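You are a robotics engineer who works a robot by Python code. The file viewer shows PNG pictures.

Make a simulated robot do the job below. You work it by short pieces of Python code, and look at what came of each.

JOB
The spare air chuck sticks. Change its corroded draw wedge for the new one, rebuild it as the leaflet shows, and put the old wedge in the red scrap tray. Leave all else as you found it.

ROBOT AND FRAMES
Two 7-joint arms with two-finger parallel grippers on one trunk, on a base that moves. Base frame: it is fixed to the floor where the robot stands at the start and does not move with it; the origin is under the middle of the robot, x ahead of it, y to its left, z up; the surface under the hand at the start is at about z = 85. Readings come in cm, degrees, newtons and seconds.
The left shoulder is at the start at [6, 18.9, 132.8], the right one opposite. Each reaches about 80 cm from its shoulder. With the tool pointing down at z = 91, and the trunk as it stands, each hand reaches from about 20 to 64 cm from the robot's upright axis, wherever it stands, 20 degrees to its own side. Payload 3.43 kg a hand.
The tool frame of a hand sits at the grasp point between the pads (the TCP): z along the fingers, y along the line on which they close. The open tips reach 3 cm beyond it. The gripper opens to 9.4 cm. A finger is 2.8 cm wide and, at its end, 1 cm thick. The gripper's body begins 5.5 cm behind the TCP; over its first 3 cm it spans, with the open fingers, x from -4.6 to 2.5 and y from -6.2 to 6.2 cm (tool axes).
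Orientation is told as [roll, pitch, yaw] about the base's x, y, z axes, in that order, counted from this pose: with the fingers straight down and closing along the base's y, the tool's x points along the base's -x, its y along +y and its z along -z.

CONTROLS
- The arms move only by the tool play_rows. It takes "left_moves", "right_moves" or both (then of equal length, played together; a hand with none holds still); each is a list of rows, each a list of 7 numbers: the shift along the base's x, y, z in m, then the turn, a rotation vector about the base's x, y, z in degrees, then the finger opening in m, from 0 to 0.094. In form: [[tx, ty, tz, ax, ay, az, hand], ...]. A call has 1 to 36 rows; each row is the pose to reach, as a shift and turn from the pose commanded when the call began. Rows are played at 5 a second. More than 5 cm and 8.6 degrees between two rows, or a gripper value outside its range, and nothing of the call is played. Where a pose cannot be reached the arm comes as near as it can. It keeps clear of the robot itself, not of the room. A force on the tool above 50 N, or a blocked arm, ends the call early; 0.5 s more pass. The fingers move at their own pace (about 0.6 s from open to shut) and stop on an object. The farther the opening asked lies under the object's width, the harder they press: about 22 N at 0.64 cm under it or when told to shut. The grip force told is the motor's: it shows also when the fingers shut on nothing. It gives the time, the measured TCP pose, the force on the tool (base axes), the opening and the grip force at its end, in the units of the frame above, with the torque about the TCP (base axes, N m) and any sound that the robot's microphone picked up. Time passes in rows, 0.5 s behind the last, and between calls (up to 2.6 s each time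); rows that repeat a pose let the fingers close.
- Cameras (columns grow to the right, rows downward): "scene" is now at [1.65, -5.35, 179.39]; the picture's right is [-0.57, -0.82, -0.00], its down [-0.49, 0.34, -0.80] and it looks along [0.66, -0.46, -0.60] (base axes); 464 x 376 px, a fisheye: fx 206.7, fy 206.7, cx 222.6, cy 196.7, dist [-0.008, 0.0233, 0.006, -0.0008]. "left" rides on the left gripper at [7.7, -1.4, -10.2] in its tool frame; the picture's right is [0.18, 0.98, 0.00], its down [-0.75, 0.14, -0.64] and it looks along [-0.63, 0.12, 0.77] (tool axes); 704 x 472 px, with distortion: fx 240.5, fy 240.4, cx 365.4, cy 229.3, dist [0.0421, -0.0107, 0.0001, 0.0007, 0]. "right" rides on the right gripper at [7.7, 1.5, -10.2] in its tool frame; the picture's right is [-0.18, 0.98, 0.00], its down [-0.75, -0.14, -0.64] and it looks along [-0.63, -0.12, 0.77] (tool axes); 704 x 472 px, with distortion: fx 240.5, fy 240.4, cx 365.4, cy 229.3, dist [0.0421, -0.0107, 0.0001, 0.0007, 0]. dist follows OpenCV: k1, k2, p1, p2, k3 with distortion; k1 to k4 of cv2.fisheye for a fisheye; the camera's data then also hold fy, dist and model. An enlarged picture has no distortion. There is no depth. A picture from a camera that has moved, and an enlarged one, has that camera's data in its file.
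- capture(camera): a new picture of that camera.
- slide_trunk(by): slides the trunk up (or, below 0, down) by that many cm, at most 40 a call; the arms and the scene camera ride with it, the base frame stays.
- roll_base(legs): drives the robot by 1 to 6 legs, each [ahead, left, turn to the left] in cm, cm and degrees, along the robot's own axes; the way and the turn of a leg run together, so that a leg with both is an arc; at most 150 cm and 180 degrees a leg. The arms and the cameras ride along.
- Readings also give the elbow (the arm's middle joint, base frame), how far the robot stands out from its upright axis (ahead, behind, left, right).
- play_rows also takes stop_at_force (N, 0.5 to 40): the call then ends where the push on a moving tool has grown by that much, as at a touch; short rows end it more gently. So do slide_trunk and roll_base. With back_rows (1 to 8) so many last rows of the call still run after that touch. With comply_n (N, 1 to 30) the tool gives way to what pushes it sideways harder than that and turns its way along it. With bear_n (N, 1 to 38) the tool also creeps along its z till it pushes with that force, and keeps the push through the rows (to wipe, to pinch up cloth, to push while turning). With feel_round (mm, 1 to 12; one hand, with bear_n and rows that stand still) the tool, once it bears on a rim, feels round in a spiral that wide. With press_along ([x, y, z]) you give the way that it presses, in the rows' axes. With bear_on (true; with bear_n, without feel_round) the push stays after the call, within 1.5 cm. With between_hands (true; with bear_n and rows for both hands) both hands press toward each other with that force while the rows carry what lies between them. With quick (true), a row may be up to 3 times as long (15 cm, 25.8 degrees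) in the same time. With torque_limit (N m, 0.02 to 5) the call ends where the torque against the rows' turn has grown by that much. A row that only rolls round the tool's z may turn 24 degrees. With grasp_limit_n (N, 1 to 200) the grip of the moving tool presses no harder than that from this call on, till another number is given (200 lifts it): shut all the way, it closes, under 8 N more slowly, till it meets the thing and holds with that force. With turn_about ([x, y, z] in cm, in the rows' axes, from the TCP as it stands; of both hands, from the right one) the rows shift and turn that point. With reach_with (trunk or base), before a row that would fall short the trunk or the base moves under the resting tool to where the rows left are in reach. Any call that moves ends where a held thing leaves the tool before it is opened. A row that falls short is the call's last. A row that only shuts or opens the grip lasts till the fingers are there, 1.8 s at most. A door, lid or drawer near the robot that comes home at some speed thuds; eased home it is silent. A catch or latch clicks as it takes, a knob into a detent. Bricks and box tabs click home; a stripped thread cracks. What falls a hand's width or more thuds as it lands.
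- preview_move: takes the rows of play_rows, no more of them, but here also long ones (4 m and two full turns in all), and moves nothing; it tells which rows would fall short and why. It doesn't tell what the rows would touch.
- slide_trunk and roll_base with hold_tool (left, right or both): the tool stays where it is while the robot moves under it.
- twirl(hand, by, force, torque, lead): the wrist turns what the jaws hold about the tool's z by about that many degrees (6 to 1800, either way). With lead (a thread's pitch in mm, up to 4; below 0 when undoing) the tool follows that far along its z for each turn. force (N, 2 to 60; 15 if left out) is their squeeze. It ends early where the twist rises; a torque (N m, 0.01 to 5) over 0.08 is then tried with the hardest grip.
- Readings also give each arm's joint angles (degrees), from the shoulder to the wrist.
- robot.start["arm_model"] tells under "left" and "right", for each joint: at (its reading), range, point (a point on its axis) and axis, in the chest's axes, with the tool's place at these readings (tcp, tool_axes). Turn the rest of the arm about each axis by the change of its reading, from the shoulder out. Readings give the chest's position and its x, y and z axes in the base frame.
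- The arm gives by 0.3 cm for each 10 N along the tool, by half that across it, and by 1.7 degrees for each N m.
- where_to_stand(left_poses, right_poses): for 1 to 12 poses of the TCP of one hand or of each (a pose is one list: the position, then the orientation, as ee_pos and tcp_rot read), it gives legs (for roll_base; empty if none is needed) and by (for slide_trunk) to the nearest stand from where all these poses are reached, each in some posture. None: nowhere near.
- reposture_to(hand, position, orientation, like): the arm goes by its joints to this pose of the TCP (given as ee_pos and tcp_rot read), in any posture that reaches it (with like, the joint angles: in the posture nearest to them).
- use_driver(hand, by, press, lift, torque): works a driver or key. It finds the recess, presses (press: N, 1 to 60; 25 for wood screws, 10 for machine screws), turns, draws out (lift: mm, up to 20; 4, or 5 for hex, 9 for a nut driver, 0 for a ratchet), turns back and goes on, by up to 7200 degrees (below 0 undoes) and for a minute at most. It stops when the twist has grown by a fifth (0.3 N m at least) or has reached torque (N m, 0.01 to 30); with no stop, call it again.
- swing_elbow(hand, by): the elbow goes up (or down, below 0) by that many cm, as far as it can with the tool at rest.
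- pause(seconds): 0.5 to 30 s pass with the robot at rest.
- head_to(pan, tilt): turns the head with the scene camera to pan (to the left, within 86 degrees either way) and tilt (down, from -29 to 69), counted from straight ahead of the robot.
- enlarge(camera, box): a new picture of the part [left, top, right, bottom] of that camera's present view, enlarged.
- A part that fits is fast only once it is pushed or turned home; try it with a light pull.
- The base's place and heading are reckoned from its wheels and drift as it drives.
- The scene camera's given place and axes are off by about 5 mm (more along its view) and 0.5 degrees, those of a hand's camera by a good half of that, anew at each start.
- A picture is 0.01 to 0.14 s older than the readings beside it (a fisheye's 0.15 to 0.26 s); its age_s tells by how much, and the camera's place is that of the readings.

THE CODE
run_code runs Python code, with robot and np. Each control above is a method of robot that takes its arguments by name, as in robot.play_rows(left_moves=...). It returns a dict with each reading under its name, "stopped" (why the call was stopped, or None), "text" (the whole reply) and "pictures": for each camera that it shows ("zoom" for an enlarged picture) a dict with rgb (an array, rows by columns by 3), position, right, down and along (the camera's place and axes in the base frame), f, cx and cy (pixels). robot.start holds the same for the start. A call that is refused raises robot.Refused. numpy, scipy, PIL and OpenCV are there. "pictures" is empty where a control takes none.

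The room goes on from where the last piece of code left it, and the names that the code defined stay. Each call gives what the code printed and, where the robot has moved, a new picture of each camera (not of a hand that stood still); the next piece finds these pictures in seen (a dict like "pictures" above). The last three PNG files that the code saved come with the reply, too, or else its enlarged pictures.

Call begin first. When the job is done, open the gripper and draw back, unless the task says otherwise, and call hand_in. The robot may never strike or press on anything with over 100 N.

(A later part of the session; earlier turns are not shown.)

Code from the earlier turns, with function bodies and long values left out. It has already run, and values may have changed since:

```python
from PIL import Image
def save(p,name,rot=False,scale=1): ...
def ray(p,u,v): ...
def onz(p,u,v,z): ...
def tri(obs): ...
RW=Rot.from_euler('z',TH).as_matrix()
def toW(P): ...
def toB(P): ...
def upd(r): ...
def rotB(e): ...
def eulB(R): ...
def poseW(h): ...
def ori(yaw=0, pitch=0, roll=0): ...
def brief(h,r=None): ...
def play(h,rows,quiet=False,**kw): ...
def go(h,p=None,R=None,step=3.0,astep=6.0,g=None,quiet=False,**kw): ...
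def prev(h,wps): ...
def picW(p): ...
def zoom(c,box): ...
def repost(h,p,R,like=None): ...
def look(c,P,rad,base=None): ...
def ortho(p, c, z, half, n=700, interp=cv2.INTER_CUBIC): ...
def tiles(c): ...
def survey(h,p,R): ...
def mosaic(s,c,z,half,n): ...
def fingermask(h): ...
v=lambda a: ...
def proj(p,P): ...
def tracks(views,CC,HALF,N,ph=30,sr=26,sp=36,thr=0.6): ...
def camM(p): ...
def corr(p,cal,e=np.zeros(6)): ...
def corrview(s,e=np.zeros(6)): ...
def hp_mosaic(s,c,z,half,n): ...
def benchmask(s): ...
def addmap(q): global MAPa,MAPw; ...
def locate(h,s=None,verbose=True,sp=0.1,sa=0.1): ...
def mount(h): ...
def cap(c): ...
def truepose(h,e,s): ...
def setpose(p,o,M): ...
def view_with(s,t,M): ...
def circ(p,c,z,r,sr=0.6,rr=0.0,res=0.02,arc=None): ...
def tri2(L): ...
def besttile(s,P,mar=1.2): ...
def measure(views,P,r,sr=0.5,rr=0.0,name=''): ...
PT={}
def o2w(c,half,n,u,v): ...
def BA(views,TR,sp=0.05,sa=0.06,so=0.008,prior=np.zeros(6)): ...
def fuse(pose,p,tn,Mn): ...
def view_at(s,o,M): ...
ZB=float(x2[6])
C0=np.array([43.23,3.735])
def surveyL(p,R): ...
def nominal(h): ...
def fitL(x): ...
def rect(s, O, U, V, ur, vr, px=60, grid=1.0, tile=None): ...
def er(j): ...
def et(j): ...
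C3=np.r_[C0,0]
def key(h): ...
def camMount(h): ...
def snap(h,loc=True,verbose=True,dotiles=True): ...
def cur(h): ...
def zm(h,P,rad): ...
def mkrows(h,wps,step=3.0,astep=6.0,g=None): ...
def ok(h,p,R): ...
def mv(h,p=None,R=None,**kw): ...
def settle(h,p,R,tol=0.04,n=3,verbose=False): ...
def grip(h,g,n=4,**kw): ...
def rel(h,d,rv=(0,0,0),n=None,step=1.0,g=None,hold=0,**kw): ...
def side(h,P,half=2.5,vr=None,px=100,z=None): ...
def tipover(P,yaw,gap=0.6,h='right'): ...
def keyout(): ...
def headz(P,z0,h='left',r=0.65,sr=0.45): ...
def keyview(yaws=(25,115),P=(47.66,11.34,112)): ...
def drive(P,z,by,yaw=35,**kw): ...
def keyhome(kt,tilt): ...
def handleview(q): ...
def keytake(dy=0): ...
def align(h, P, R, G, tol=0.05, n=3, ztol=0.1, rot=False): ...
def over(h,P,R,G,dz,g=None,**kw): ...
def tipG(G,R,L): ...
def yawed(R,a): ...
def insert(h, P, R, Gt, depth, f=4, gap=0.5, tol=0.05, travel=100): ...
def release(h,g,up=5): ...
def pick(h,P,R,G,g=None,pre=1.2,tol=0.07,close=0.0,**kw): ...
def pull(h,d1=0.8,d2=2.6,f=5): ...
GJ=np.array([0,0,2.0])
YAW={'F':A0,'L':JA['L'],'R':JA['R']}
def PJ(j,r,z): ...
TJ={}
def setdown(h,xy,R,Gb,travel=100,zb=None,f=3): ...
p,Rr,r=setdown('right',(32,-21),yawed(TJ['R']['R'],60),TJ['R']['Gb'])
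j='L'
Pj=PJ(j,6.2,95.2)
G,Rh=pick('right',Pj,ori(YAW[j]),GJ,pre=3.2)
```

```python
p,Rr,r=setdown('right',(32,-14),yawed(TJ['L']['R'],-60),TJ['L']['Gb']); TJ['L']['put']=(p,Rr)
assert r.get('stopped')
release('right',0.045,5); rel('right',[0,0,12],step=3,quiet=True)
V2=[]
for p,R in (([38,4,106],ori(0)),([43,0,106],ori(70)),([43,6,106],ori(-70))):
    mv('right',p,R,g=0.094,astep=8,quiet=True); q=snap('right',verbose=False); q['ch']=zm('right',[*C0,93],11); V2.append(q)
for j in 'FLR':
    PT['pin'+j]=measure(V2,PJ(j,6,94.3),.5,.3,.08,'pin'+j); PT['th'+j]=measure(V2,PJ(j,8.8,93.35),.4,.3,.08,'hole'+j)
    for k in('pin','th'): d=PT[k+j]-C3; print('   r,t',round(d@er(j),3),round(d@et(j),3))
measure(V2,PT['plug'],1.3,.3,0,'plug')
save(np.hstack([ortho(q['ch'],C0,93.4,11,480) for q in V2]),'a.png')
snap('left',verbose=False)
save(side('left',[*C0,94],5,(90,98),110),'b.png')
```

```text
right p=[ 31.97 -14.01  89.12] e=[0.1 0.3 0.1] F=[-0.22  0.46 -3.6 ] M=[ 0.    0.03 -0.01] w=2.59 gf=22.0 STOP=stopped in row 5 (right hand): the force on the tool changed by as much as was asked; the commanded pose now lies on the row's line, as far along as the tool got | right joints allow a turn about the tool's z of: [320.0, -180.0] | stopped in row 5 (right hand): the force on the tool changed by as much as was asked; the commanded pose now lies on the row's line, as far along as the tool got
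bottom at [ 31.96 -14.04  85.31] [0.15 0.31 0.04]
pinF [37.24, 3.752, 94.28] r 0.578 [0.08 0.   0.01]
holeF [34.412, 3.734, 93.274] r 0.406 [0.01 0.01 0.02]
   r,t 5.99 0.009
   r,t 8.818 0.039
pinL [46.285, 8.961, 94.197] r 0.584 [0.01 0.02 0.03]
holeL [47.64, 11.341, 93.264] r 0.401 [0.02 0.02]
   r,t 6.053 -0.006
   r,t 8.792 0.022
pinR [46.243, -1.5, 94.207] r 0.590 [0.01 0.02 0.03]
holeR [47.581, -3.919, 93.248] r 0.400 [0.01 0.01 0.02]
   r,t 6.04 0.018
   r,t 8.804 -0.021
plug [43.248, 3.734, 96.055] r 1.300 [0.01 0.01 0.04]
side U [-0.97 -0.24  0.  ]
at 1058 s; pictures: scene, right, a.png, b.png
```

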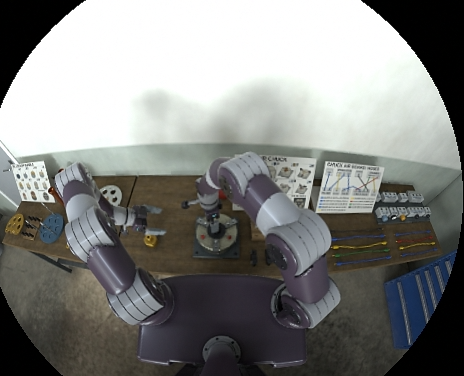

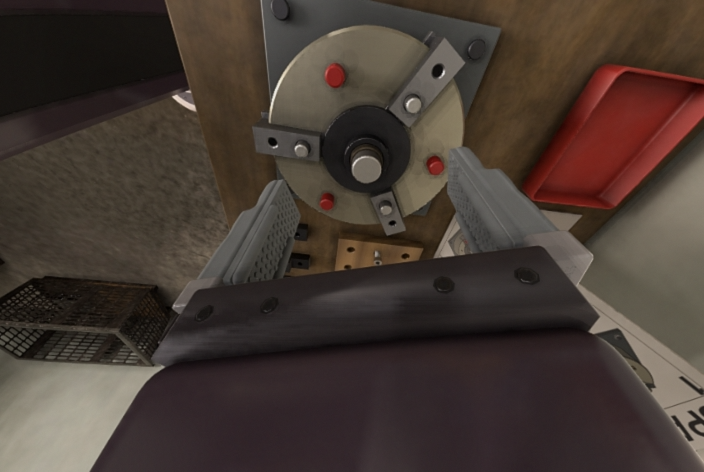

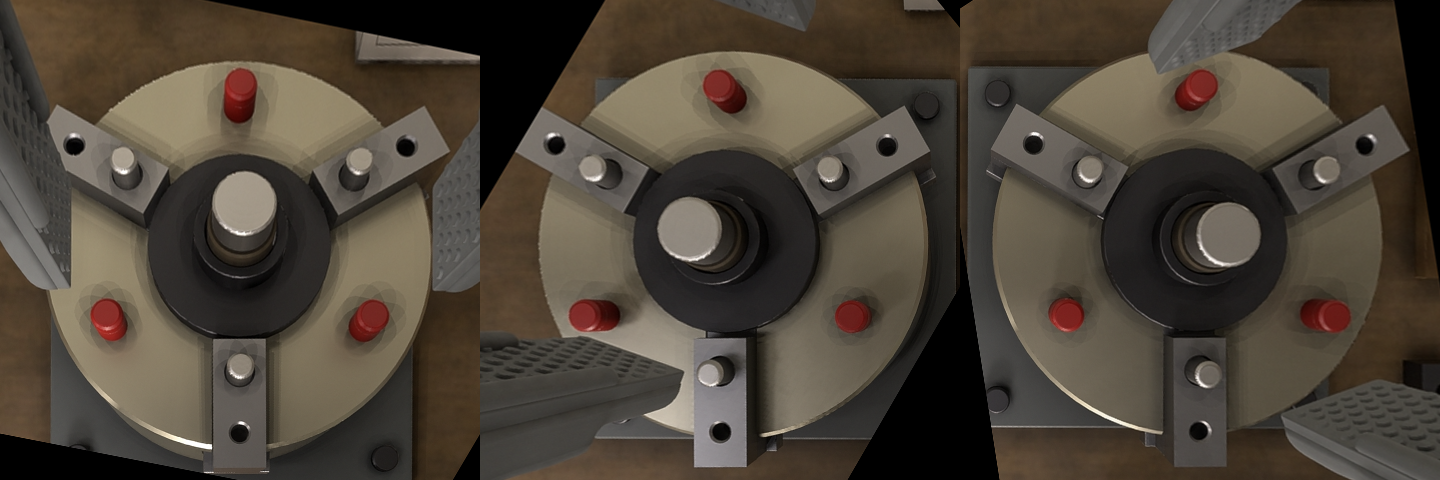

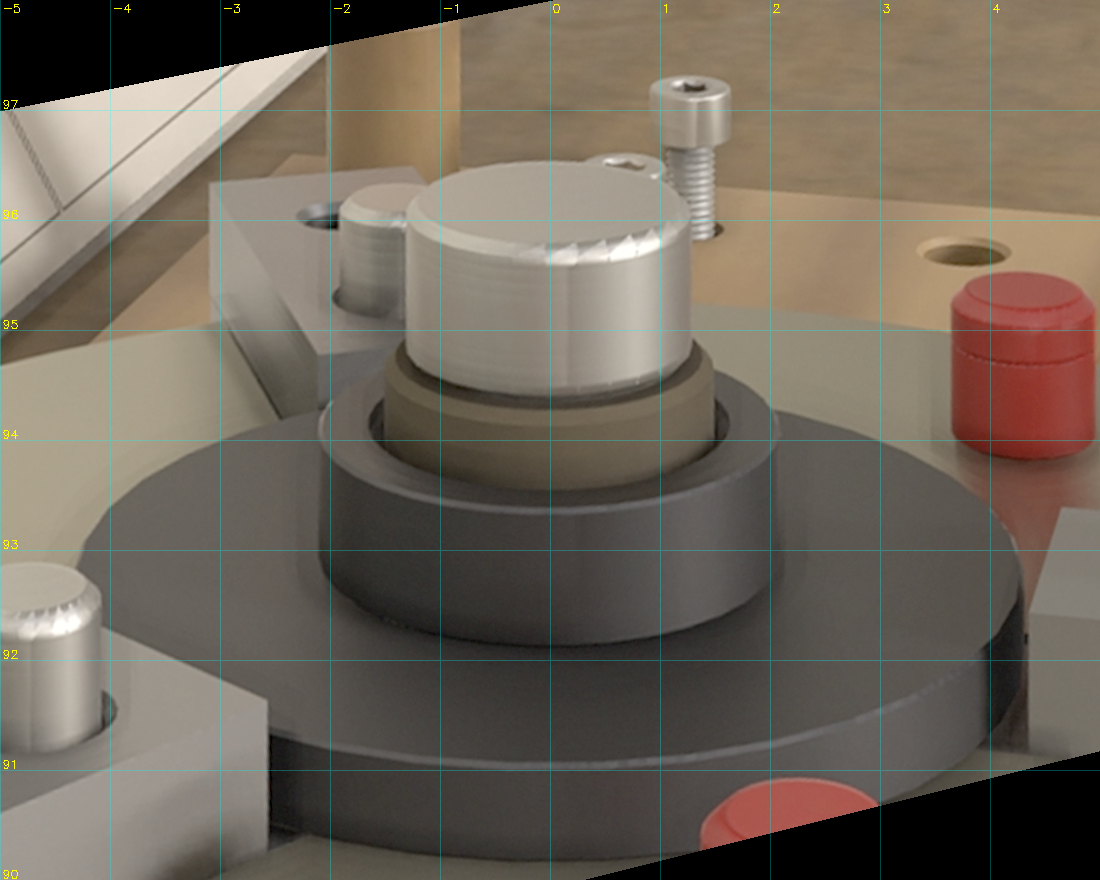

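```python
GP=np.array([0,0,2.25]); PIN={}
mv('right',[38,4,104],ori(0),g=0.026,astep=8,quiet=True)
Pp=np.r_[PT['pinF'][:2],94.33]
G,Rh=pick('right',Pp,ori(YAW['F']),GP,pre=1.3)
assert pull('right',0.6,2.2,f=6)
q=snap('right'); p,R=q['tcp']; Hh=p+R@G; print('top now',Hh)
save(np.hstack([side('left',Hh,2.5,(92.5,98.5),90),side('right',Hh,2.5,(92.5,98.5),90)]),'a.png')
```

```text
off [ 0.13 -0.04  0.  ] [-0.01  0.19  0.14]
  off [0.02 0.07 0.09] [ 0.05 -0.39  0.14]
  off [ 0.    0.05 -0.11] [-0.44  0.09  0.16]
  off [ 0.   -0.02 -0.09] [-0.39  0.01  0.15]
right p=[37.21  3.61 96.63] e=[ 0.3 -0.4 -0.3] F=[0.85 0.32 2.8 ] M=[ 0.02 -0.03 -0.03] w=1.09 gf=22.3 | left_mean force: [0.2, -0.01, 0.07] | right_mean force: [-0.14, -0.11, 1.27] | right joints allow a turn about the tool's z of: [130.0, -200.0]
G [ 0.   -0.    2.35]
right p=[37.14  3.76 97.32] e=[ 0.2 -0.4 -0.3] F=[ 1.17 -1.36 -0.1 ] M=[-0.04 -0.    0.  ] w=1.09 gf=22.2 | right joints allow a turn about the tool's z of: [130.0, -200.0]
right p=[37.17  3.68 99.47] e=[ 0.4 -0.5 -0.4] F=[ 0.15 -0.58 -0.7 ] M=[-0.    0.02  0.01] w=1.09 gf=21.9 | right joints allow a turn about the tool's z of: [130.0, -200.0]
locate n 218 e [-0.02 -0.02 -0.04 -0.   -0.04  0.02] sd [0.   0.   0.   0.   0.01 0.  ] res 0.004
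right true [37.21  3.77 99.44] [ 0.39 -0.53 -0.4 ] read [37.17  3.68 99.47]
top now [37.23  3.78 97.09]
side U [-1.   -0.08  0.  ]
side U [-0.16 -0.99  0.  ]
at 1068 s; pictures: scene, right, a.png
```

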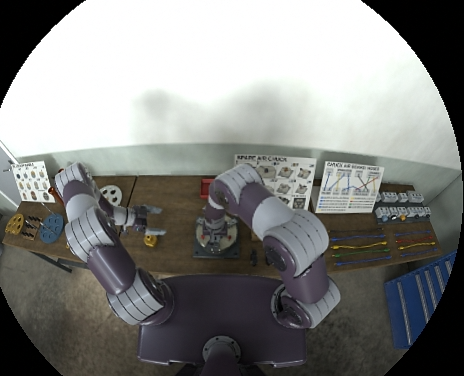

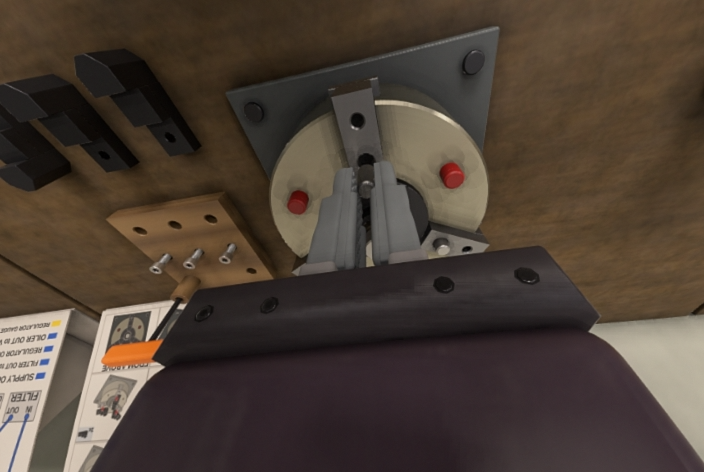

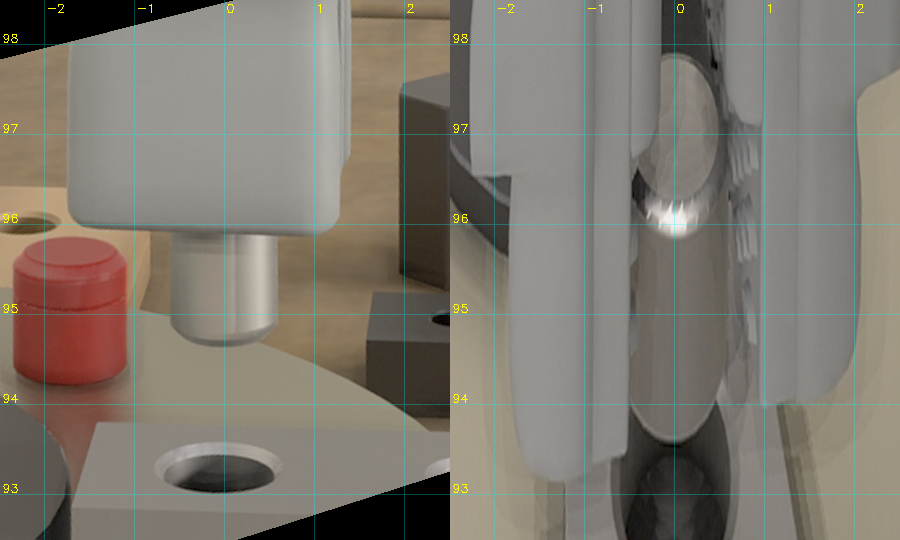

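```python
def stow(j,G,Rh,hole):
    Gt=tipG(G,Rh,2.3)
    r=insert('right',PT[hole],yawed(Rh,-YAW[j]),Gt,1.3,gap=0.35,travel=99)
    p,R=cur('right'); zt=(p+R@Gt)[2]
    if zt>86.05: raise RuntimeError('pin not down')
    release('right',0.026,3); b=zm('right',PT[hole]+[0,0,1],3.5); rel('right',[0,0,10],step=3,quiet=True); return b
b=[stow('F',G,Rh,'hp2')]
for j,hole in(('R','hp1'),('L','hp0')):
    Pp=np.r_[PT['pin'+j][:2],94.3]; over('right',Pp,ori(YAW[j]),GP,6)
    G,Rh=pick('right',Pp,ori(YAW[j]),GP,pre=1.3)
    assert pull('right',0.6,2.2,f=6)
    b.append(stow(j,G,Rh,hole))
save(np.hstack([np.array(Image.fromarray(x['rgb']).resize((470,340)).rotate(180)) for x in b]),'a.png')
```

```text
off [-0.05 -0.08  0.02] [-0.33 -0.12  0.16]
  off [-0.05 -0.05  0.09] [-0.33 -0.16  0.15]
right p=[ 43.68 -24.78  90.36] e=[ 0.6 -0.2 -0.3] F=[-0.58 -0.97 -1.  ] M=[-0.07 -0.04  0.  ] w=1.09 gf=21.5 STOP=stopped in row 6 (right hand): the force on the tool changed by as much as was asked; the commanded pose now lies on the row's line, as far along as the tool got | right joints allow a turn about the tool's z of: [180.0, -160.0] | stopped in row 6 (right hand): the force on the tool changed by as much as was asked; the commanded pose now lies on the row's line, as far along as the tool got
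tip at [ 43.68 -24.75  85.71] F [-0.58 -0.97 -1.  ]
  off [ 0.05 -0.02  0.21] [-0.36 -0.31  0.04]
  off [0.03 0.05 0.02] [0.21 0.06 0.04]
  off [ 0.04  0.07 -0.1 ] [ 0.16  0.14 -0.  ]
  off [ 0.02 -0.1   0.03] [0.31 0.18 0.  ]
  off [0.   0.06 0.01] [ 0.22  0.2  -0.  ]
right p=[46.1  -1.63 96.61] e=[  0.2  -0.5 -60.2] F=[ 0.1   0.02 -0.3 ] M=[ 0.    0.   -0.02] w=1.09 gf=21.7 | left_mean force: [-0.11, 0.16, 0.3] | right_mean force: [0.36, 0.21, 0.04] | right joints allow a turn about the tool's z of: [80.0, -250.0]
G [0.06 0.01 2.25]
right p=[46.11 -1.55 97.22] e=[  0.2  -0.5 -60.2] F=[ 1.12  0.49 -0.3 ] M=[ 0.03  0.01 -0.01] w=1.09 gf=22.3 | right joints allow a turn about the tool's z of: [80.0, -250.0]
right p=[46.27 -1.55 99.36] e=[  0.2  -0.5 -60.2] F=[ 0.32 -0.44  0.4 ] M=[ 0.    0.02 -0.01] w=1.09 gf=22.7 | right joints allow a turn about the tool's z of: [80.0, -250.0]
  off [ 0.12 -0.09 -0.04] [ 0.    0.2  -0.08]
  off [0.02 0.03 0.03] [-0.02  0.05  0.02]
right p=[ 43.66 -20.31  90.29] e=[-0.1 -0.3  0.1] F=[ 0.02 -0.1   0.7 ] M=[ 0.    0.02 -0.04] w=1.09 gf=22.1 STOP=stopped in row 6 (right hand): the force on the tool changed by as much as was asked; the commanded pose now lies on the row's line, as far along as the tool got | right joints allow a turn about the tool's z of: [170.0, -170.0] | stopped in row 6 (right hand): the force on the tool changed by as much as was asked; the commanded pose now lies on the row's line, as far along as the tool got
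tip at [ 43.61 -20.3   85.74] F [ 0.02 -0.1   0.7 ]
  off [-0.01  0.09  0.05] [-0.34 -0.51  0.16]
  off [-0.04  0.02 -0.06] [-0.24 -0.15  0.12]
  off [-0.07  0.1   0.08] [-0.17  0.26  0.14]
  off [ 0.05 -0.12 -0.03] [-0.16  0.28  0.1 ]
  off [ 0.05  0.04 -0.01] [-0.18  0.3   0.16]
right p=[46.2   8.88 96.63] e=[-0.3 -0.1 59.5] F=[1.09 0.17 0.4 ] M=[-0.04 -0.01  0.01] w=1.07 gf=22.3 | left_mean force: [-0.08, 0.05, 0.06] | right_mean force: [-0.23, -0.01, 0.04] | right joints allow a turn about the tool's z of: [190.0, -140.0]
G [-0.05 -0.02  2.26]
right p=[46.16  8.96 97.16] e=[-0.3 -0.1 59.5] F=[0.07 0.53 0.  ] M=[-0.06  0.02  0.  ] w=1.07 gf=21.5 | right joints allow a turn about the tool's z of: [190.0, -140.0]
right p=[46.17  9.   99.54] e=[-0.3 -0.1 59.5] F=[ 0.07 -0.29  0.  ] M=[ 0.   -0.01 -0.02] w=1.07 gf=22.4 | right joints allow a turn about the tool's z of: [190.0, -140.0]
right p=[ 43.98 -12.18 103.7 ] e=[-0.2 -0.2  8.7] F=[-0.34 -0.7   0.7 ] M=[-0.03  0.04  0.  ] w=0.0 gf=17.3 STOP=stopped in row 9 (right hand): the held thing left the tool; the commanded pose is now the measured one | right joints allow a turn about the tool's z of: [170.0, -170.0] | heard: thud | stopped in row 9 (right hand): the held thing left the tool; the commanded pose is now the measured one
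Traceback (most recent call last):
  File "code63", line 4, in stow
    r=insert('right',PT[hole],yawed(Rh,-YAW[j]),Gt,1.3,gap=0.35,travel=99)
  File "code52", line 8, in insert
    over(h,[P[0],P[1],max(travel,tip[2])],R,Gt,0); over(h,P,R,Gt,gap+2);
    ~~~~^^^^^^^^^^^^^^^^^^^^^^^^^^^^^^^^^^^^^^^^^
  File "code50", line 9, in over
    def over(h,P,R,G,dz,g=None,**kw): return mv(h,np.array(P)-R@np.array(G)+[0,0,dz],R,g=g,quiet=True,astep=8,**kw)
                                             ~~^^^^^^^^^^^^^^^^^^^^^^^^^^^^^^^^^^^^^^^^^^^^^^^^^^^^^^^^^^^^^^^^^^^^
  File "code28", line 39, in mv
    if r.get('stopped') and not('stop_at_force' in kw): raise RuntimeError('stopped')
                                                        ^^^^^^^^^^^^^^^^^^^^^^^^^^^^^
RuntimeError: stopped
at 1118 s; pictures: scene, right, 1958_zoom.png, 1959_zoom.png, 1960_zoom.png
```

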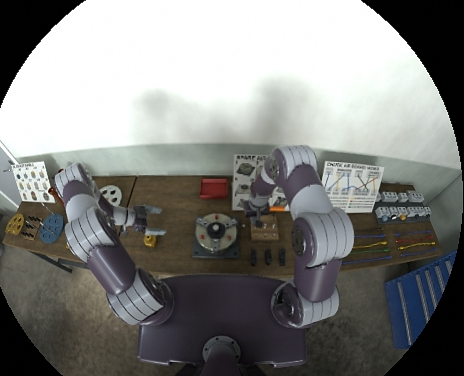

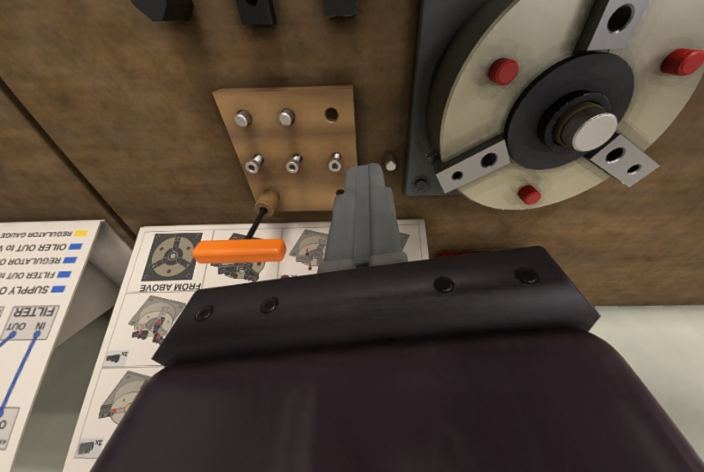

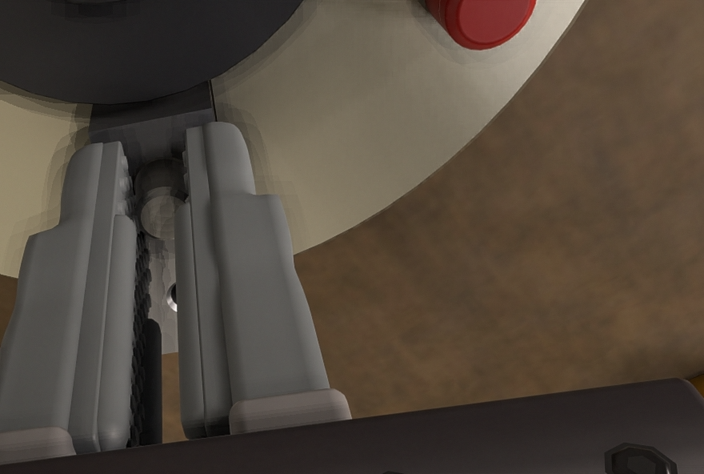

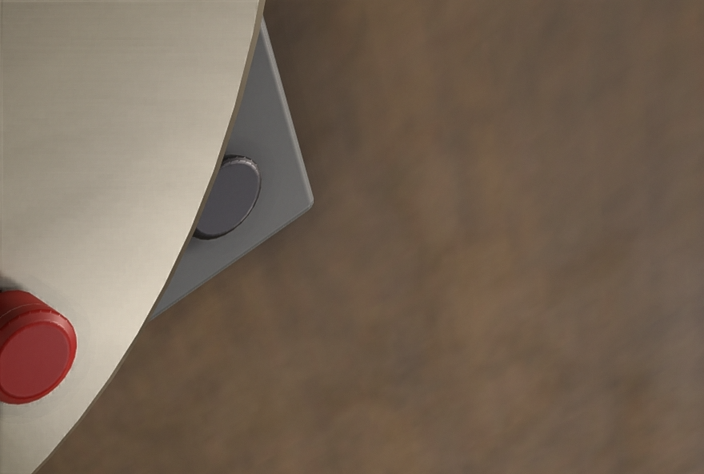

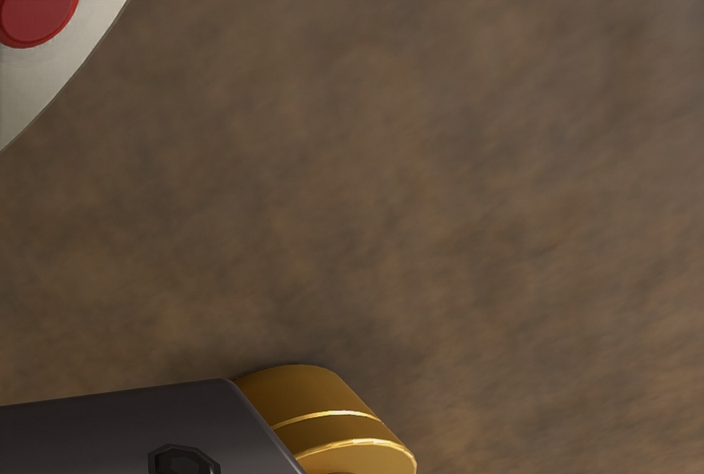

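```python
a=zoom('right',[340,120,450,200])
grip('right',0.05,4); upd(robot.pause(seconds=2))
q=snap('right'); P=onz(q['full'],391,163,85.8); print(P)
save(a,'a.png',True); save(zm('right',P,3),'b.png',True)
save(zoom('scene',[225,208,265,248]),'c.png')
```

```text
right p=[ 43.99 -12.18 103.7 ] e=[-0.2  0.   8.8] F=[-0.12 -0.34 -0.7 ] M=[-0.02 -0.    0.02] w=4.94 gf=0.0 | left_mean force: [0.02, 0.38, 0.14] | right_mean force: [-0.14, -0.08, -0.08] | right joints allow a turn about the tool's z of: [170.0, -170.0]
locate n 181 e [-0.04  0.02 -0.02 -0.02  0.   -0.05] sd [0.01 0.01 0.   0.   0.01 0.  ] res 0.003
right true [ 43.98 -12.12 103.68] [-0.21 -0.03  8.71] read [ 43.99 -12.18 103.7 ]
[49.5  -9.29 85.8 ]
at 1122 s; pictures: scene, right, a.png, b.png, c.png
```

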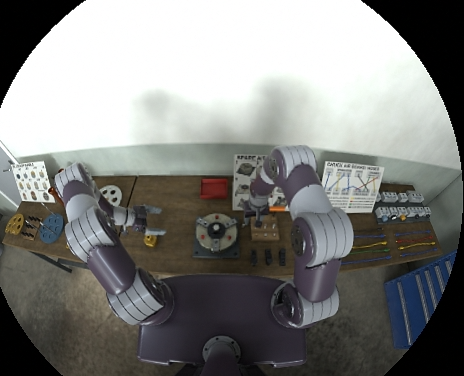

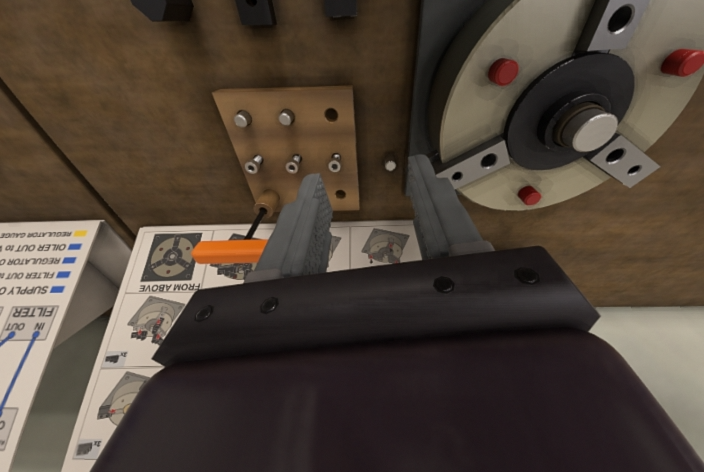

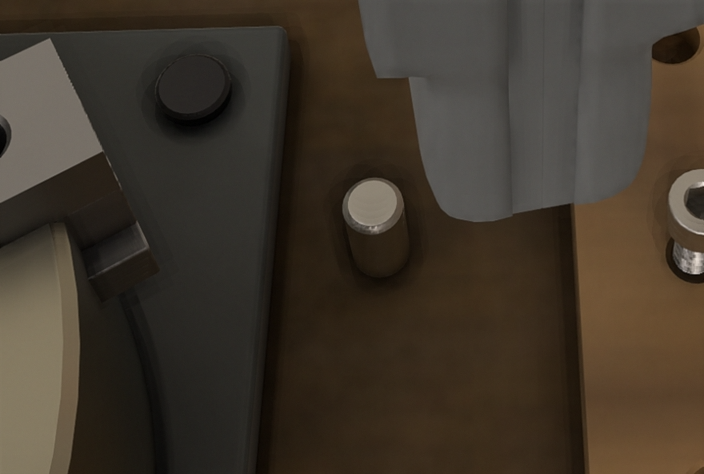

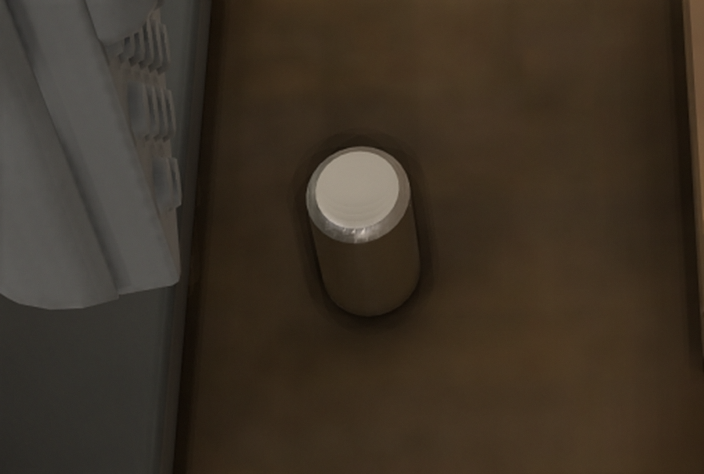

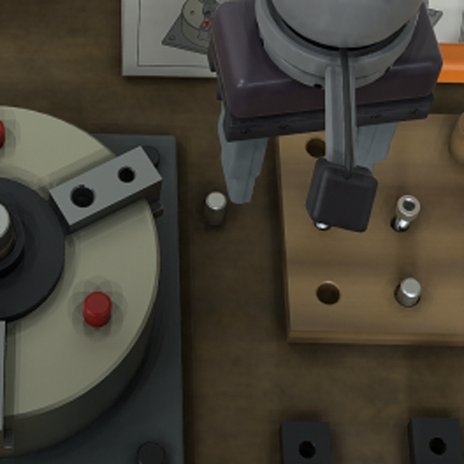

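```python
z1=zm('right',[48.9,-9.4,87.2],1.8); c1=circ(z1,[48.85,-9.4],87.27,.47,.6,.05); print(c1)
mv('right',[48.9,-9.4,104],ori(-90),g=0.026,astep=8,quiet=True); q=snap('right')
z2=zm('right',[48.9,-9.4,87.2],1.8); c2=circ(z2,[48.85,-9.4],87.27,.47,.6,.05); print(c2)
X,e=tri2([(z1['position'],c1[0]),(z2['position'],c2[0])]); print(X,e)
save(np.hstack([rect(z,X,[0,-1,0],[1,0,0],(-1.5,1.5),(-1.5,1.5),130,.5) for z in(z1,z2)]),'a.png')
```

```text
(array([49.19, -9.43, 87.27]), np.float64(0.5386375619111988), np.float64(0.3732264988413321))
locate n 26 e [-0.06  0.01 -0.    0.01  0.06 -0.02] sd [0.02 0.03 0.02 0.05 0.04 0.02] res 0.006
right true [ 48.98  -9.42 104.  ] [ -0.14  -0.39 -90.06] read [ 48.94  -9.48 103.94]
(array([49.32, -9.47, 87.27]), np.float64(0.5306359764138675), np.float64(0.3522040810533183))
[49.29 -9.46 87.14] [0.05 0.05]
at 1125 s; pictures: scene, right, a.png
```

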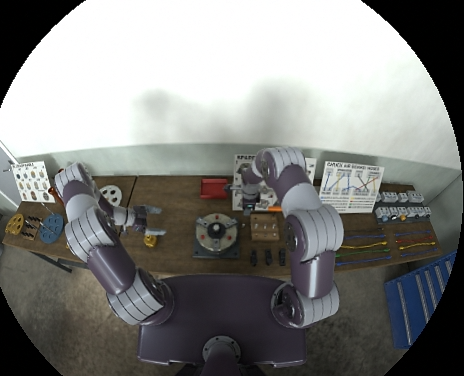

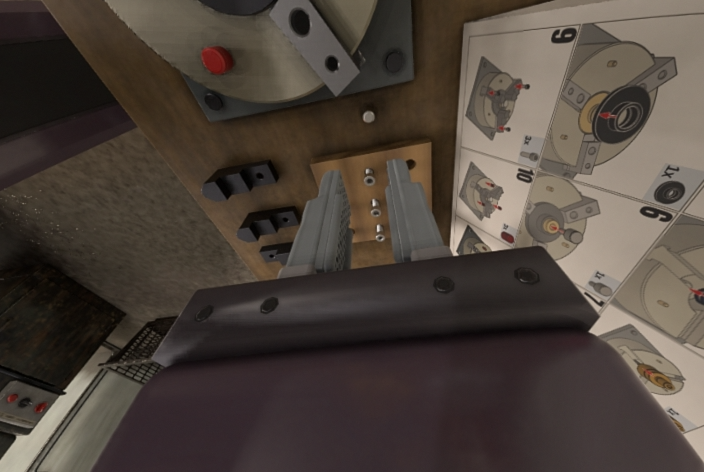

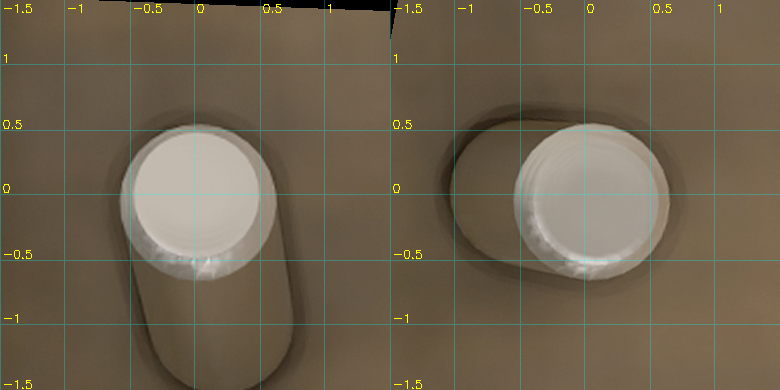

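```python
Pp=np.array([49.26,-9.49,87.22]); GP2=np.array([0,0,1.85])
over('right',Pp,ori(-90),GP2,8); mv('right',Pp-ori(-90)@GP2+[0,0,3.3],ori(-90),step=1,stop_at_force=5)
G,Rh=pick('right',Pp,ori(-90),GP2,pre=1.4)
rel('right',[0,0,5.5],step=.7,stop_at_force=5)
q=snap('right'); p,R=q['tcp']; Hh=p+R@G
save(side('right',Hh,2,(Hh[2]-4,Hh[2]+1.5),100),'a.png'); print(Hh)
```

```text
right p=[49.06 -9.5  92.42] e=[  0.1  -0.  -90.5] F=[0.51 0.02 0.1 ] M=[ 0.02 -0.    0.01] w=2.55 gf=0.1 | right joints allow a turn about the tool's z of: [70.0, -270.0]
locate: few 0
  off [-0.01 -0.04  0.08] [-0.09 -0.13  0.13]
locate: few 0
  off [-0.08  0.01  0.  ] [-0.11 -0.09  0.15]
locate: few 0
  off [-0.03 -0.04 -0.07] [-0.12 -0.01  0.12]
right p=[49.26 -9.51 89.08] e=[ -0.1   0.  -90.1] F=[ 0.82  0.41 -0.5 ] M=[0.02 0.01 0.  ] w=1.08 gf=22.3 | left_mean force: [0.23, -0.14, 0.01] | right_mean force: [-0.12, -0.17, -0.23] | right joints allow a turn about the tool's z of: [70.0, -270.0]
locate: few 0
G [-0.03 -0.02  1.93]
right p=[49.34 -9.46 94.66] e=[ -0.1   0.  -90.1] F=[-0.07 -0.12 -0.2 ] M=[-0.02 -0.03  0.  ] w=1.08 gf=22.0 | right joints allow a turn about the tool's z of: [70.0, -270.0]
locate: few 5
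right true [49.37 -9.46 94.58] [ -0.09  -0.01 -90.13] read [49.34 -9.46 94.66]
side U [-0.98  0.18  0.  ]
[49.34 -9.49 92.65]
at 1135 s; pictures: scene, right, a.png
```

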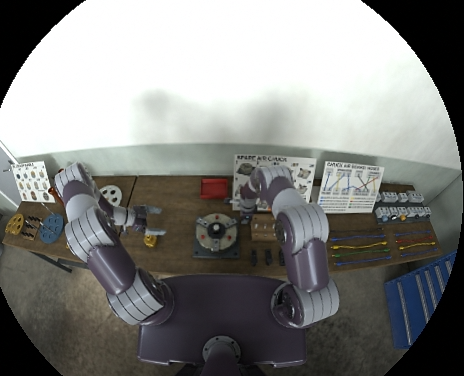

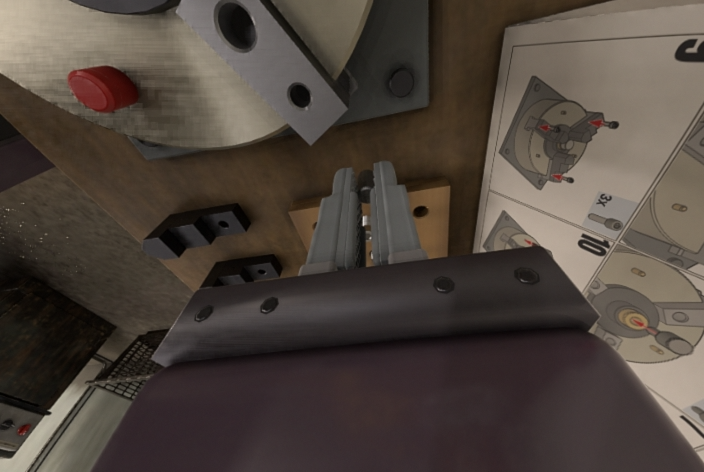

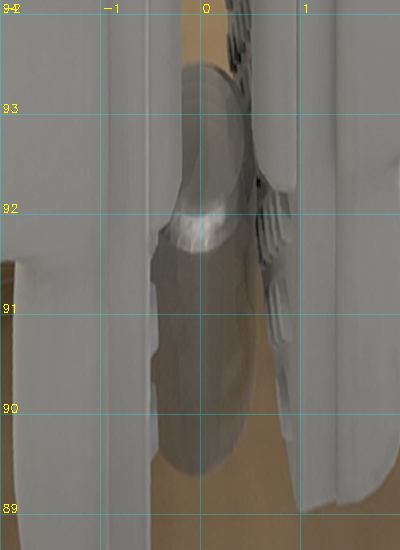

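```python
def over(h,P,R,G,dz,g=None,**kw):
    kw.setdefault('step',2); kw.setdefault('astep',6)
    return mv(h,np.array(P)-R@np.array(G)+[0,0,dz],R,g=g,quiet=True,**kw)
Gt=tipG(G,Rh,2.25)
r=insert('right',PT['hp0'],yawed(Rh,90),Gt,1.3,gap=0.35,travel=90.4)
p,R=cur('right'); zt=(p+R@Gt)[2]
if zt<86.1:
    release('right',0.026,3); rel('right',[0,0,10],step=3,quiet=True)
save(zm('right',PT['hp1']+[2,0,1],7),'a.png',True)
```

```text
off [ 0.02  0.09 -0.09] [-0.01 -0.24 -0.31]
  off [ 0.04  0.05 -0.03] [-0.05 -0.27 -0.32]
right p=[ 43.6  -15.67  90.61] e=[-0.1  0.4  0.1] F=[ 0.41 -1.65  2.8 ] M=[-0.13  0.06 -0.03] w=1.08 gf=22.4 STOP=stopped in row 4 (right hand): the force on the tool changed by as much as was asked; the commanded pose now lies on the row's line, as far along as the tool got | right joints allow a turn about the tool's z of: [160.0, -170.0] | stopped in row 4 (right hand): the force on the tool changed by as much as was asked; the commanded pose now lies on the row's line, as far along as the tool got
tip at [ 43.61 -15.7   86.43] F [ 0.41 -1.65  2.8 ]
at 1143 s; pictures: scene, right, a.png
```

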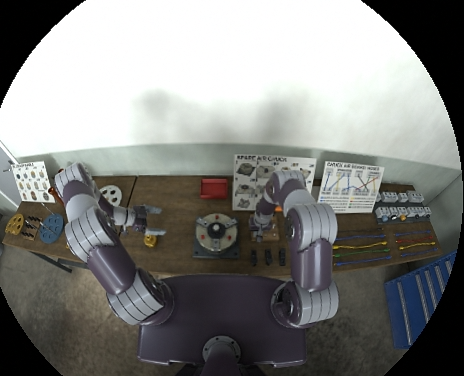

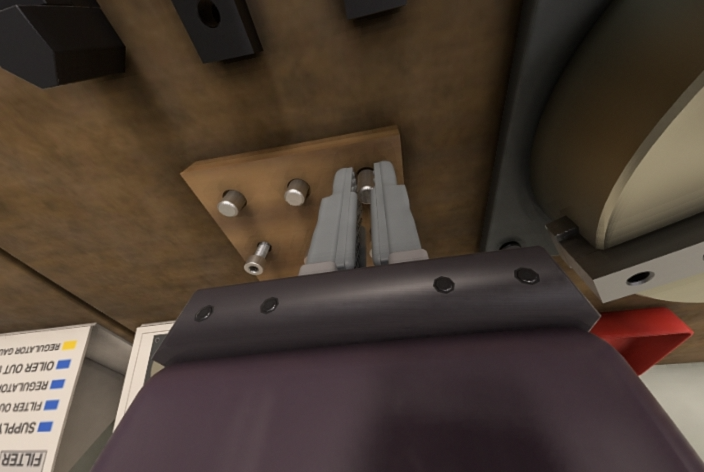

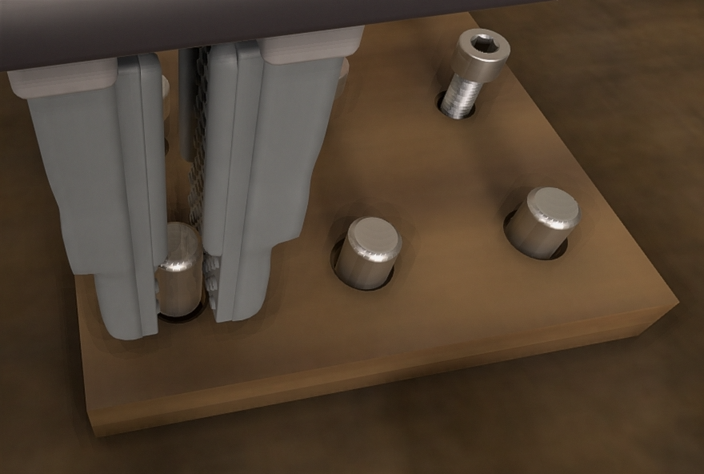

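```python
def meanF(h):
    r=upd(robot.pause(seconds=0.6)); k=h+'_mean force'
    return np.array(r[k] if k in r else r[h+'_force'])@RW
def ease(h,Gt,zgoal,f=4,n=5,k=0.04,over_=0.3):
    for i in range(n):
        p,R=cur(h); z=(p+R@Gt)[2]
        if z<zgoal+0.15: break
        F=meanF(h); d=np.clip(F[:2]*k,-.12,.12); print('z %.2f'%z,'F',F,'shift',d)
        rel(h,[d[0],d[1],0],quiet=True)
        r=rel(h,[0,0,zgoal-over_-z],step=.25,stop_at_force=f,quiet=True)
    p,R=cur(h); print('tip',p+R@Gt,'F',meanF(h)); return (p+R@Gt)[2]
zt=ease('right',Gt,85.75)
if zt<86.1:
    release('right',0.026,3); a=zm('right',PT['hp1']+[2,0,1],7); rel('right',[0,0,10],step=3,quiet=True)
else: a=zm('right',PT['hp1']+[2,0,1],7)
save(a,'a.png',True)
```

```text
z 86.47 F [-0.81 -0.44  0.72] shift [-0.03 -0.02]
right p=[ 43.67 -15.71  90.64] e=[-0.1  0.4  0.2] F=[-1.67  0.1   0.  ] M=[ 0.02  0.08 -0.01] w=1.08 gf=22.3 STOP=stopped in row 3 (right hand): the force on the tool changed by as much as was asked; the commanded pose now lies on the row's line, as far along as the tool got | right joints allow a turn about the tool's z of: [160.0, -170.0] | stopped in row 3 (right hand): the force on the tool changed by as much as was asked; the commanded pose now lies on the row's line, as far along as the tool got
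z 86.46 F [-2.41 -0.2   0.  ] shift [-0.1  -0.01]
right p=[ 43.64 -15.72  90.66] e=[-0.1  0.3  0.3] F=[ 0.44  0.32 -0.9 ] M=[-0.02  0.    0.  ] w=1.08 gf=22.0 STOP=stopped in row 2 (right hand): the force on the tool changed by as much as was asked; the commanded pose now lies on the row's line, as far along as the tool got | right joints allow a turn about the tool's z of: [160.0, -170.0] | stopped in row 2 (right hand): the force on the tool changed by as much as was asked; the commanded pose now lies on the row's line, as far along as the tool got
z 86.48 F [-0.1  -0.05 -0.36] shift [-0. -0.]
right p=[ 43.58 -15.88  90.02] e=[0.  0.3 0.3] F=[-0.19  0.36 -0.3 ] M=[ 0.02  0.   -0.03] w=1.08 gf=22.5 STOP=stopped in row 5 (right hand): the force on the tool changed by as much as was asked; the commanded pose now lies on the row's line, as far along as the tool got | right joints allow a turn about the tool's z of: [160.0, -170.0] | stopped in row 5 (right hand): the force on the tool changed by as much as was asked; the commanded pose now lies on the row's line, as far along as the tool got
tip [ 43.59 -15.9   85.84] F [-0.34  0.31 -0.09]
at 1154 s; pictures: scene, right, a.png
```

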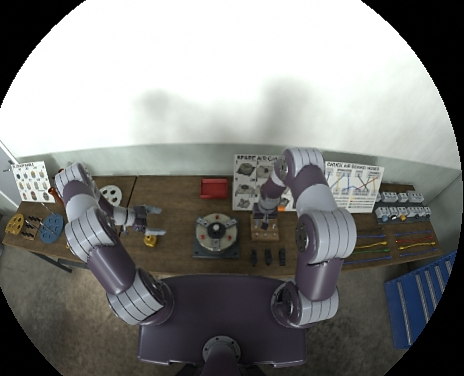

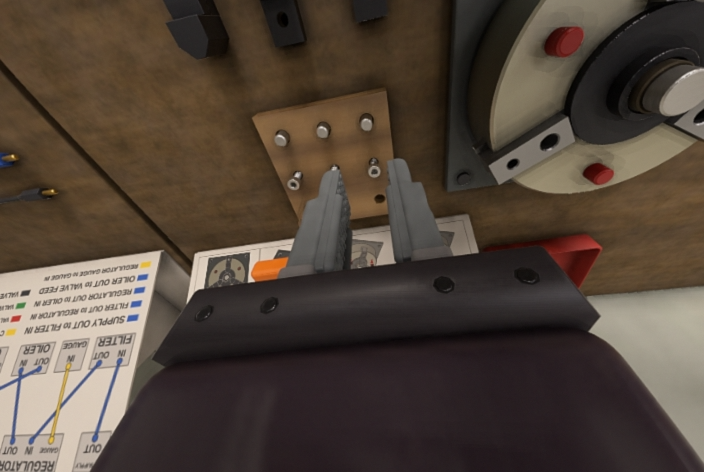

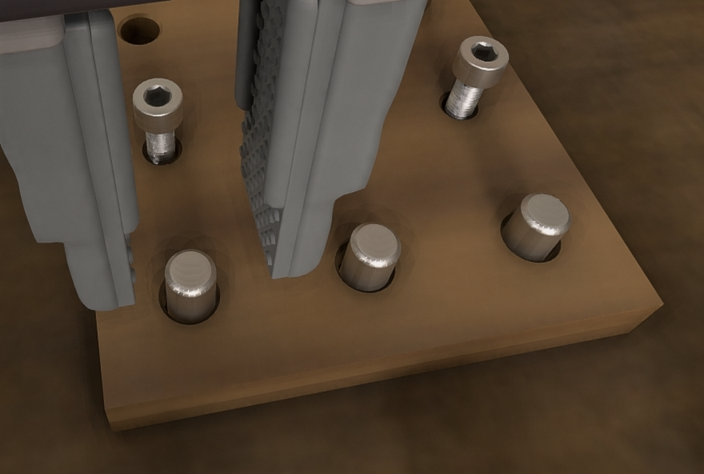

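```python
Pg=np.array([43.24,3.733,96.08]); RG=ori(-90,-6); GG=np.array([-0.15,0,1.88])
over('right',Pg,RG,GG,8,g=0.042)
G,Rh=pick('right',Pg,RG,GG,pre=1.5)
free=pull('right',0.6,2.2,f=6); print(free)
q=snap('right'); p,R=q['tcp']; Hh=p+R@G; print('top now',Hh)
snap('left',verbose=False)
save(side('left',Hh,3,(92.5,100),100),'a.png')
```

```text
off [-0.08 -0.17  0.05] [-0.21  0.1  -0.05]
  off [ 0.06 -0.02 -0.1 ] [-0.28  0.17 -0.06]
  off [ 0.11 -0.01 -0.06] [-0.27  0.14 -0.05]
  off [ 0.03 -0.    0.04] [-0.25  0.1  -0.05]
right p=[43.2   3.98 98.08] e=[ -0.1  -5.8 -89.9] F=[ 0.07 -0.7   0.1 ] M=[-0.02  0.01 -0.01] w=2.48 gf=22.4 | left_mean force: [-0.06, -0.14, 0.14] | right_mean force: [-0.27, -0.12, -0.06] | right joints allow a turn about the tool's z of: [40.0, -300.0]
G [-0.15  0.01  1.85]
right p=[43.16  3.88 98.5 ] e=[ -0.1  -5.7 -89.8] F=[-0.68  2.3  -1.1 ] M=[ 0.1   0.01 -0.01] w=2.48 gf=22.3 | right joints allow a turn about the tool's z of: [40.0, -300.0]
right p=[ 43.25   3.73 100.75] e=[  0.   -5.8 -89.9] F=[ 0.07 -0.7   0.1 ] M=[-0.   -0.02  0.  ] w=2.48 gf=22.4 | right joints allow a turn about the tool's z of: [40.0, -300.0]
True
locate n 23 e [-0.05  0.08  0.04 -0.02  0.   -0.04] sd [0.03 0.02 0.01 0.05 0.04 0.01] res 0.005
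right true [ 43.24   3.92 100.75] [ -0.03  -5.79 -89.97] read [ 43.25   3.73 100.75]
top now [43.25  3.59 98.92]
side U [-0.97 -0.24  0.  ]
at 1166 s; pictures: scene, right, a.png
```

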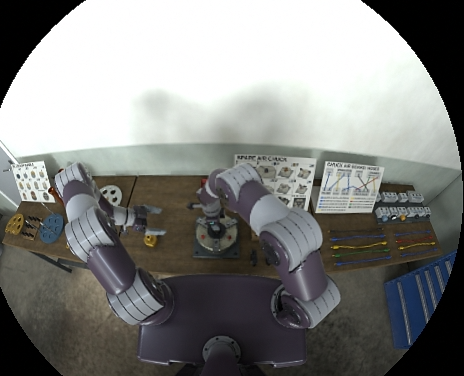

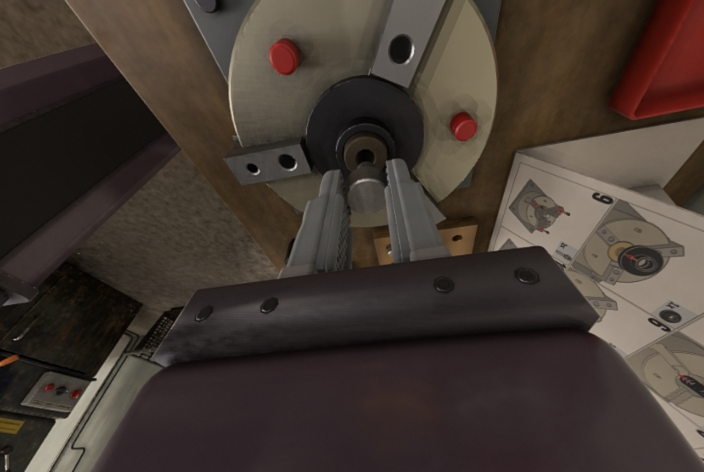

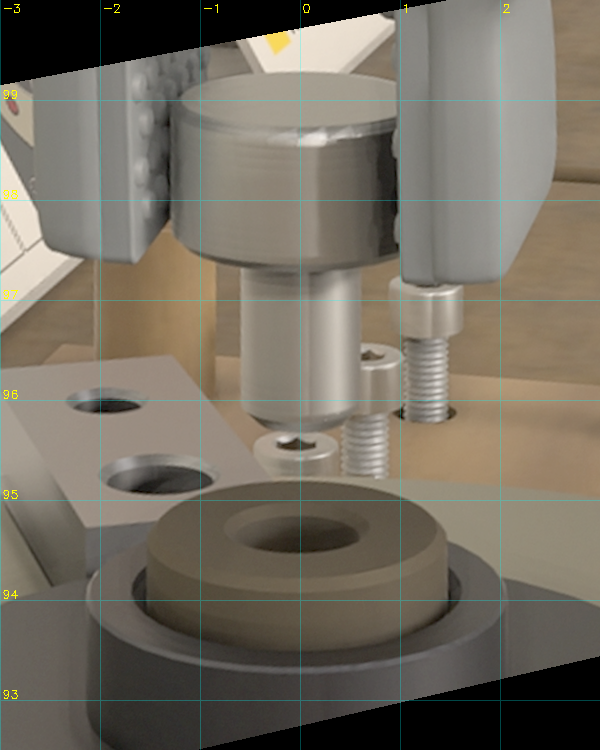

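```python
def sight(h,P,r,sr=0.35,arc=None):
    q=snap(h,verbose=False); c=circ(zm(h,P,r+1.0),P,P[2],r,sr,arc=arc); return q,c[0]
def insert2(h,P,r,R,Gt,zgoal,gap=1.6,travel=100,f=4,tol=0.06):
    p,Rr=cur(h); tip=p+Rr@Gt
    if tip[2]<travel: rel(h,[0,0,travel-tip[2]],step=1.5,quiet=True)
    over(h,[P[0],P[1],max(travel,tip[2])],R,Gt,0); over(h,P,R,Gt,gap+2)
    mv(h,np.array(P)-R@Gt+[0,0,gap],R,step=1,quiet=True,stop_at_force=4)
    q,Pm=sight(h,P,r); p,Rr=q['tcp']; d=Pm+[0,0,0.3]-(p+Rr@Gt); print('hole seen',Pm,'d',d)
    rel(h,d,step=.5,quiet=True,stop_at_force=f)
    q=snap(h,verbose=False); p,Rr=q['tcp']; d=Pm+[0,0,0.3]-(p+Rr@Gt); print('left',d)
    if np.abs(d[:2]).max()>0.12: rel(h,[d[0]*.7,d[1]*.7,0],quiet=True)
    r=rel(h,[0,0,zgoal-0.3-(P[2]+0.3)],step=.25,stop_at_force=f,quiet=True)
    return ease(h,Gt,zgoal,f)
Gt=tipG(G,Rh,3.1); PLUG=dict(G=G,R=Rh,Gt=Gt)
zt=insert2('right',PT['hplug'],.64,Rh,Gt,85.75,travel=99)
save(zm('right',PT['hplug']+[0,0,2],5),'a.png',True)
```

```text
hole seen [ 53.15 -15.78  86.65] d [ 0.1  -0.18 -1.33]
left [-0.13 -0.13  0.03]
right p=[ 53.05 -15.59  90.67] e=[ -0.1  -5.8 -89.9] F=[-0.68 -0.58  0.5 ] M=[0.04 0.   0.02] w=2.48 gf=21.5 STOP=stopped in row 7 (right hand): the force on the tool changed by as much as was asked; the commanded pose now lies on the row's line, as far along as the tool got | right joints allow a turn about the tool's z of: [60.0, -280.0] | stopped in row 7 (right hand): the force on the tool changed by as much as was asked; the commanded pose now lies on the row's line, as far along as the tool got
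tip [ 53.05 -15.92  85.75] F [0.01 0.48 0.  ]
at 1177 s; pictures: scene, right, a.png
```

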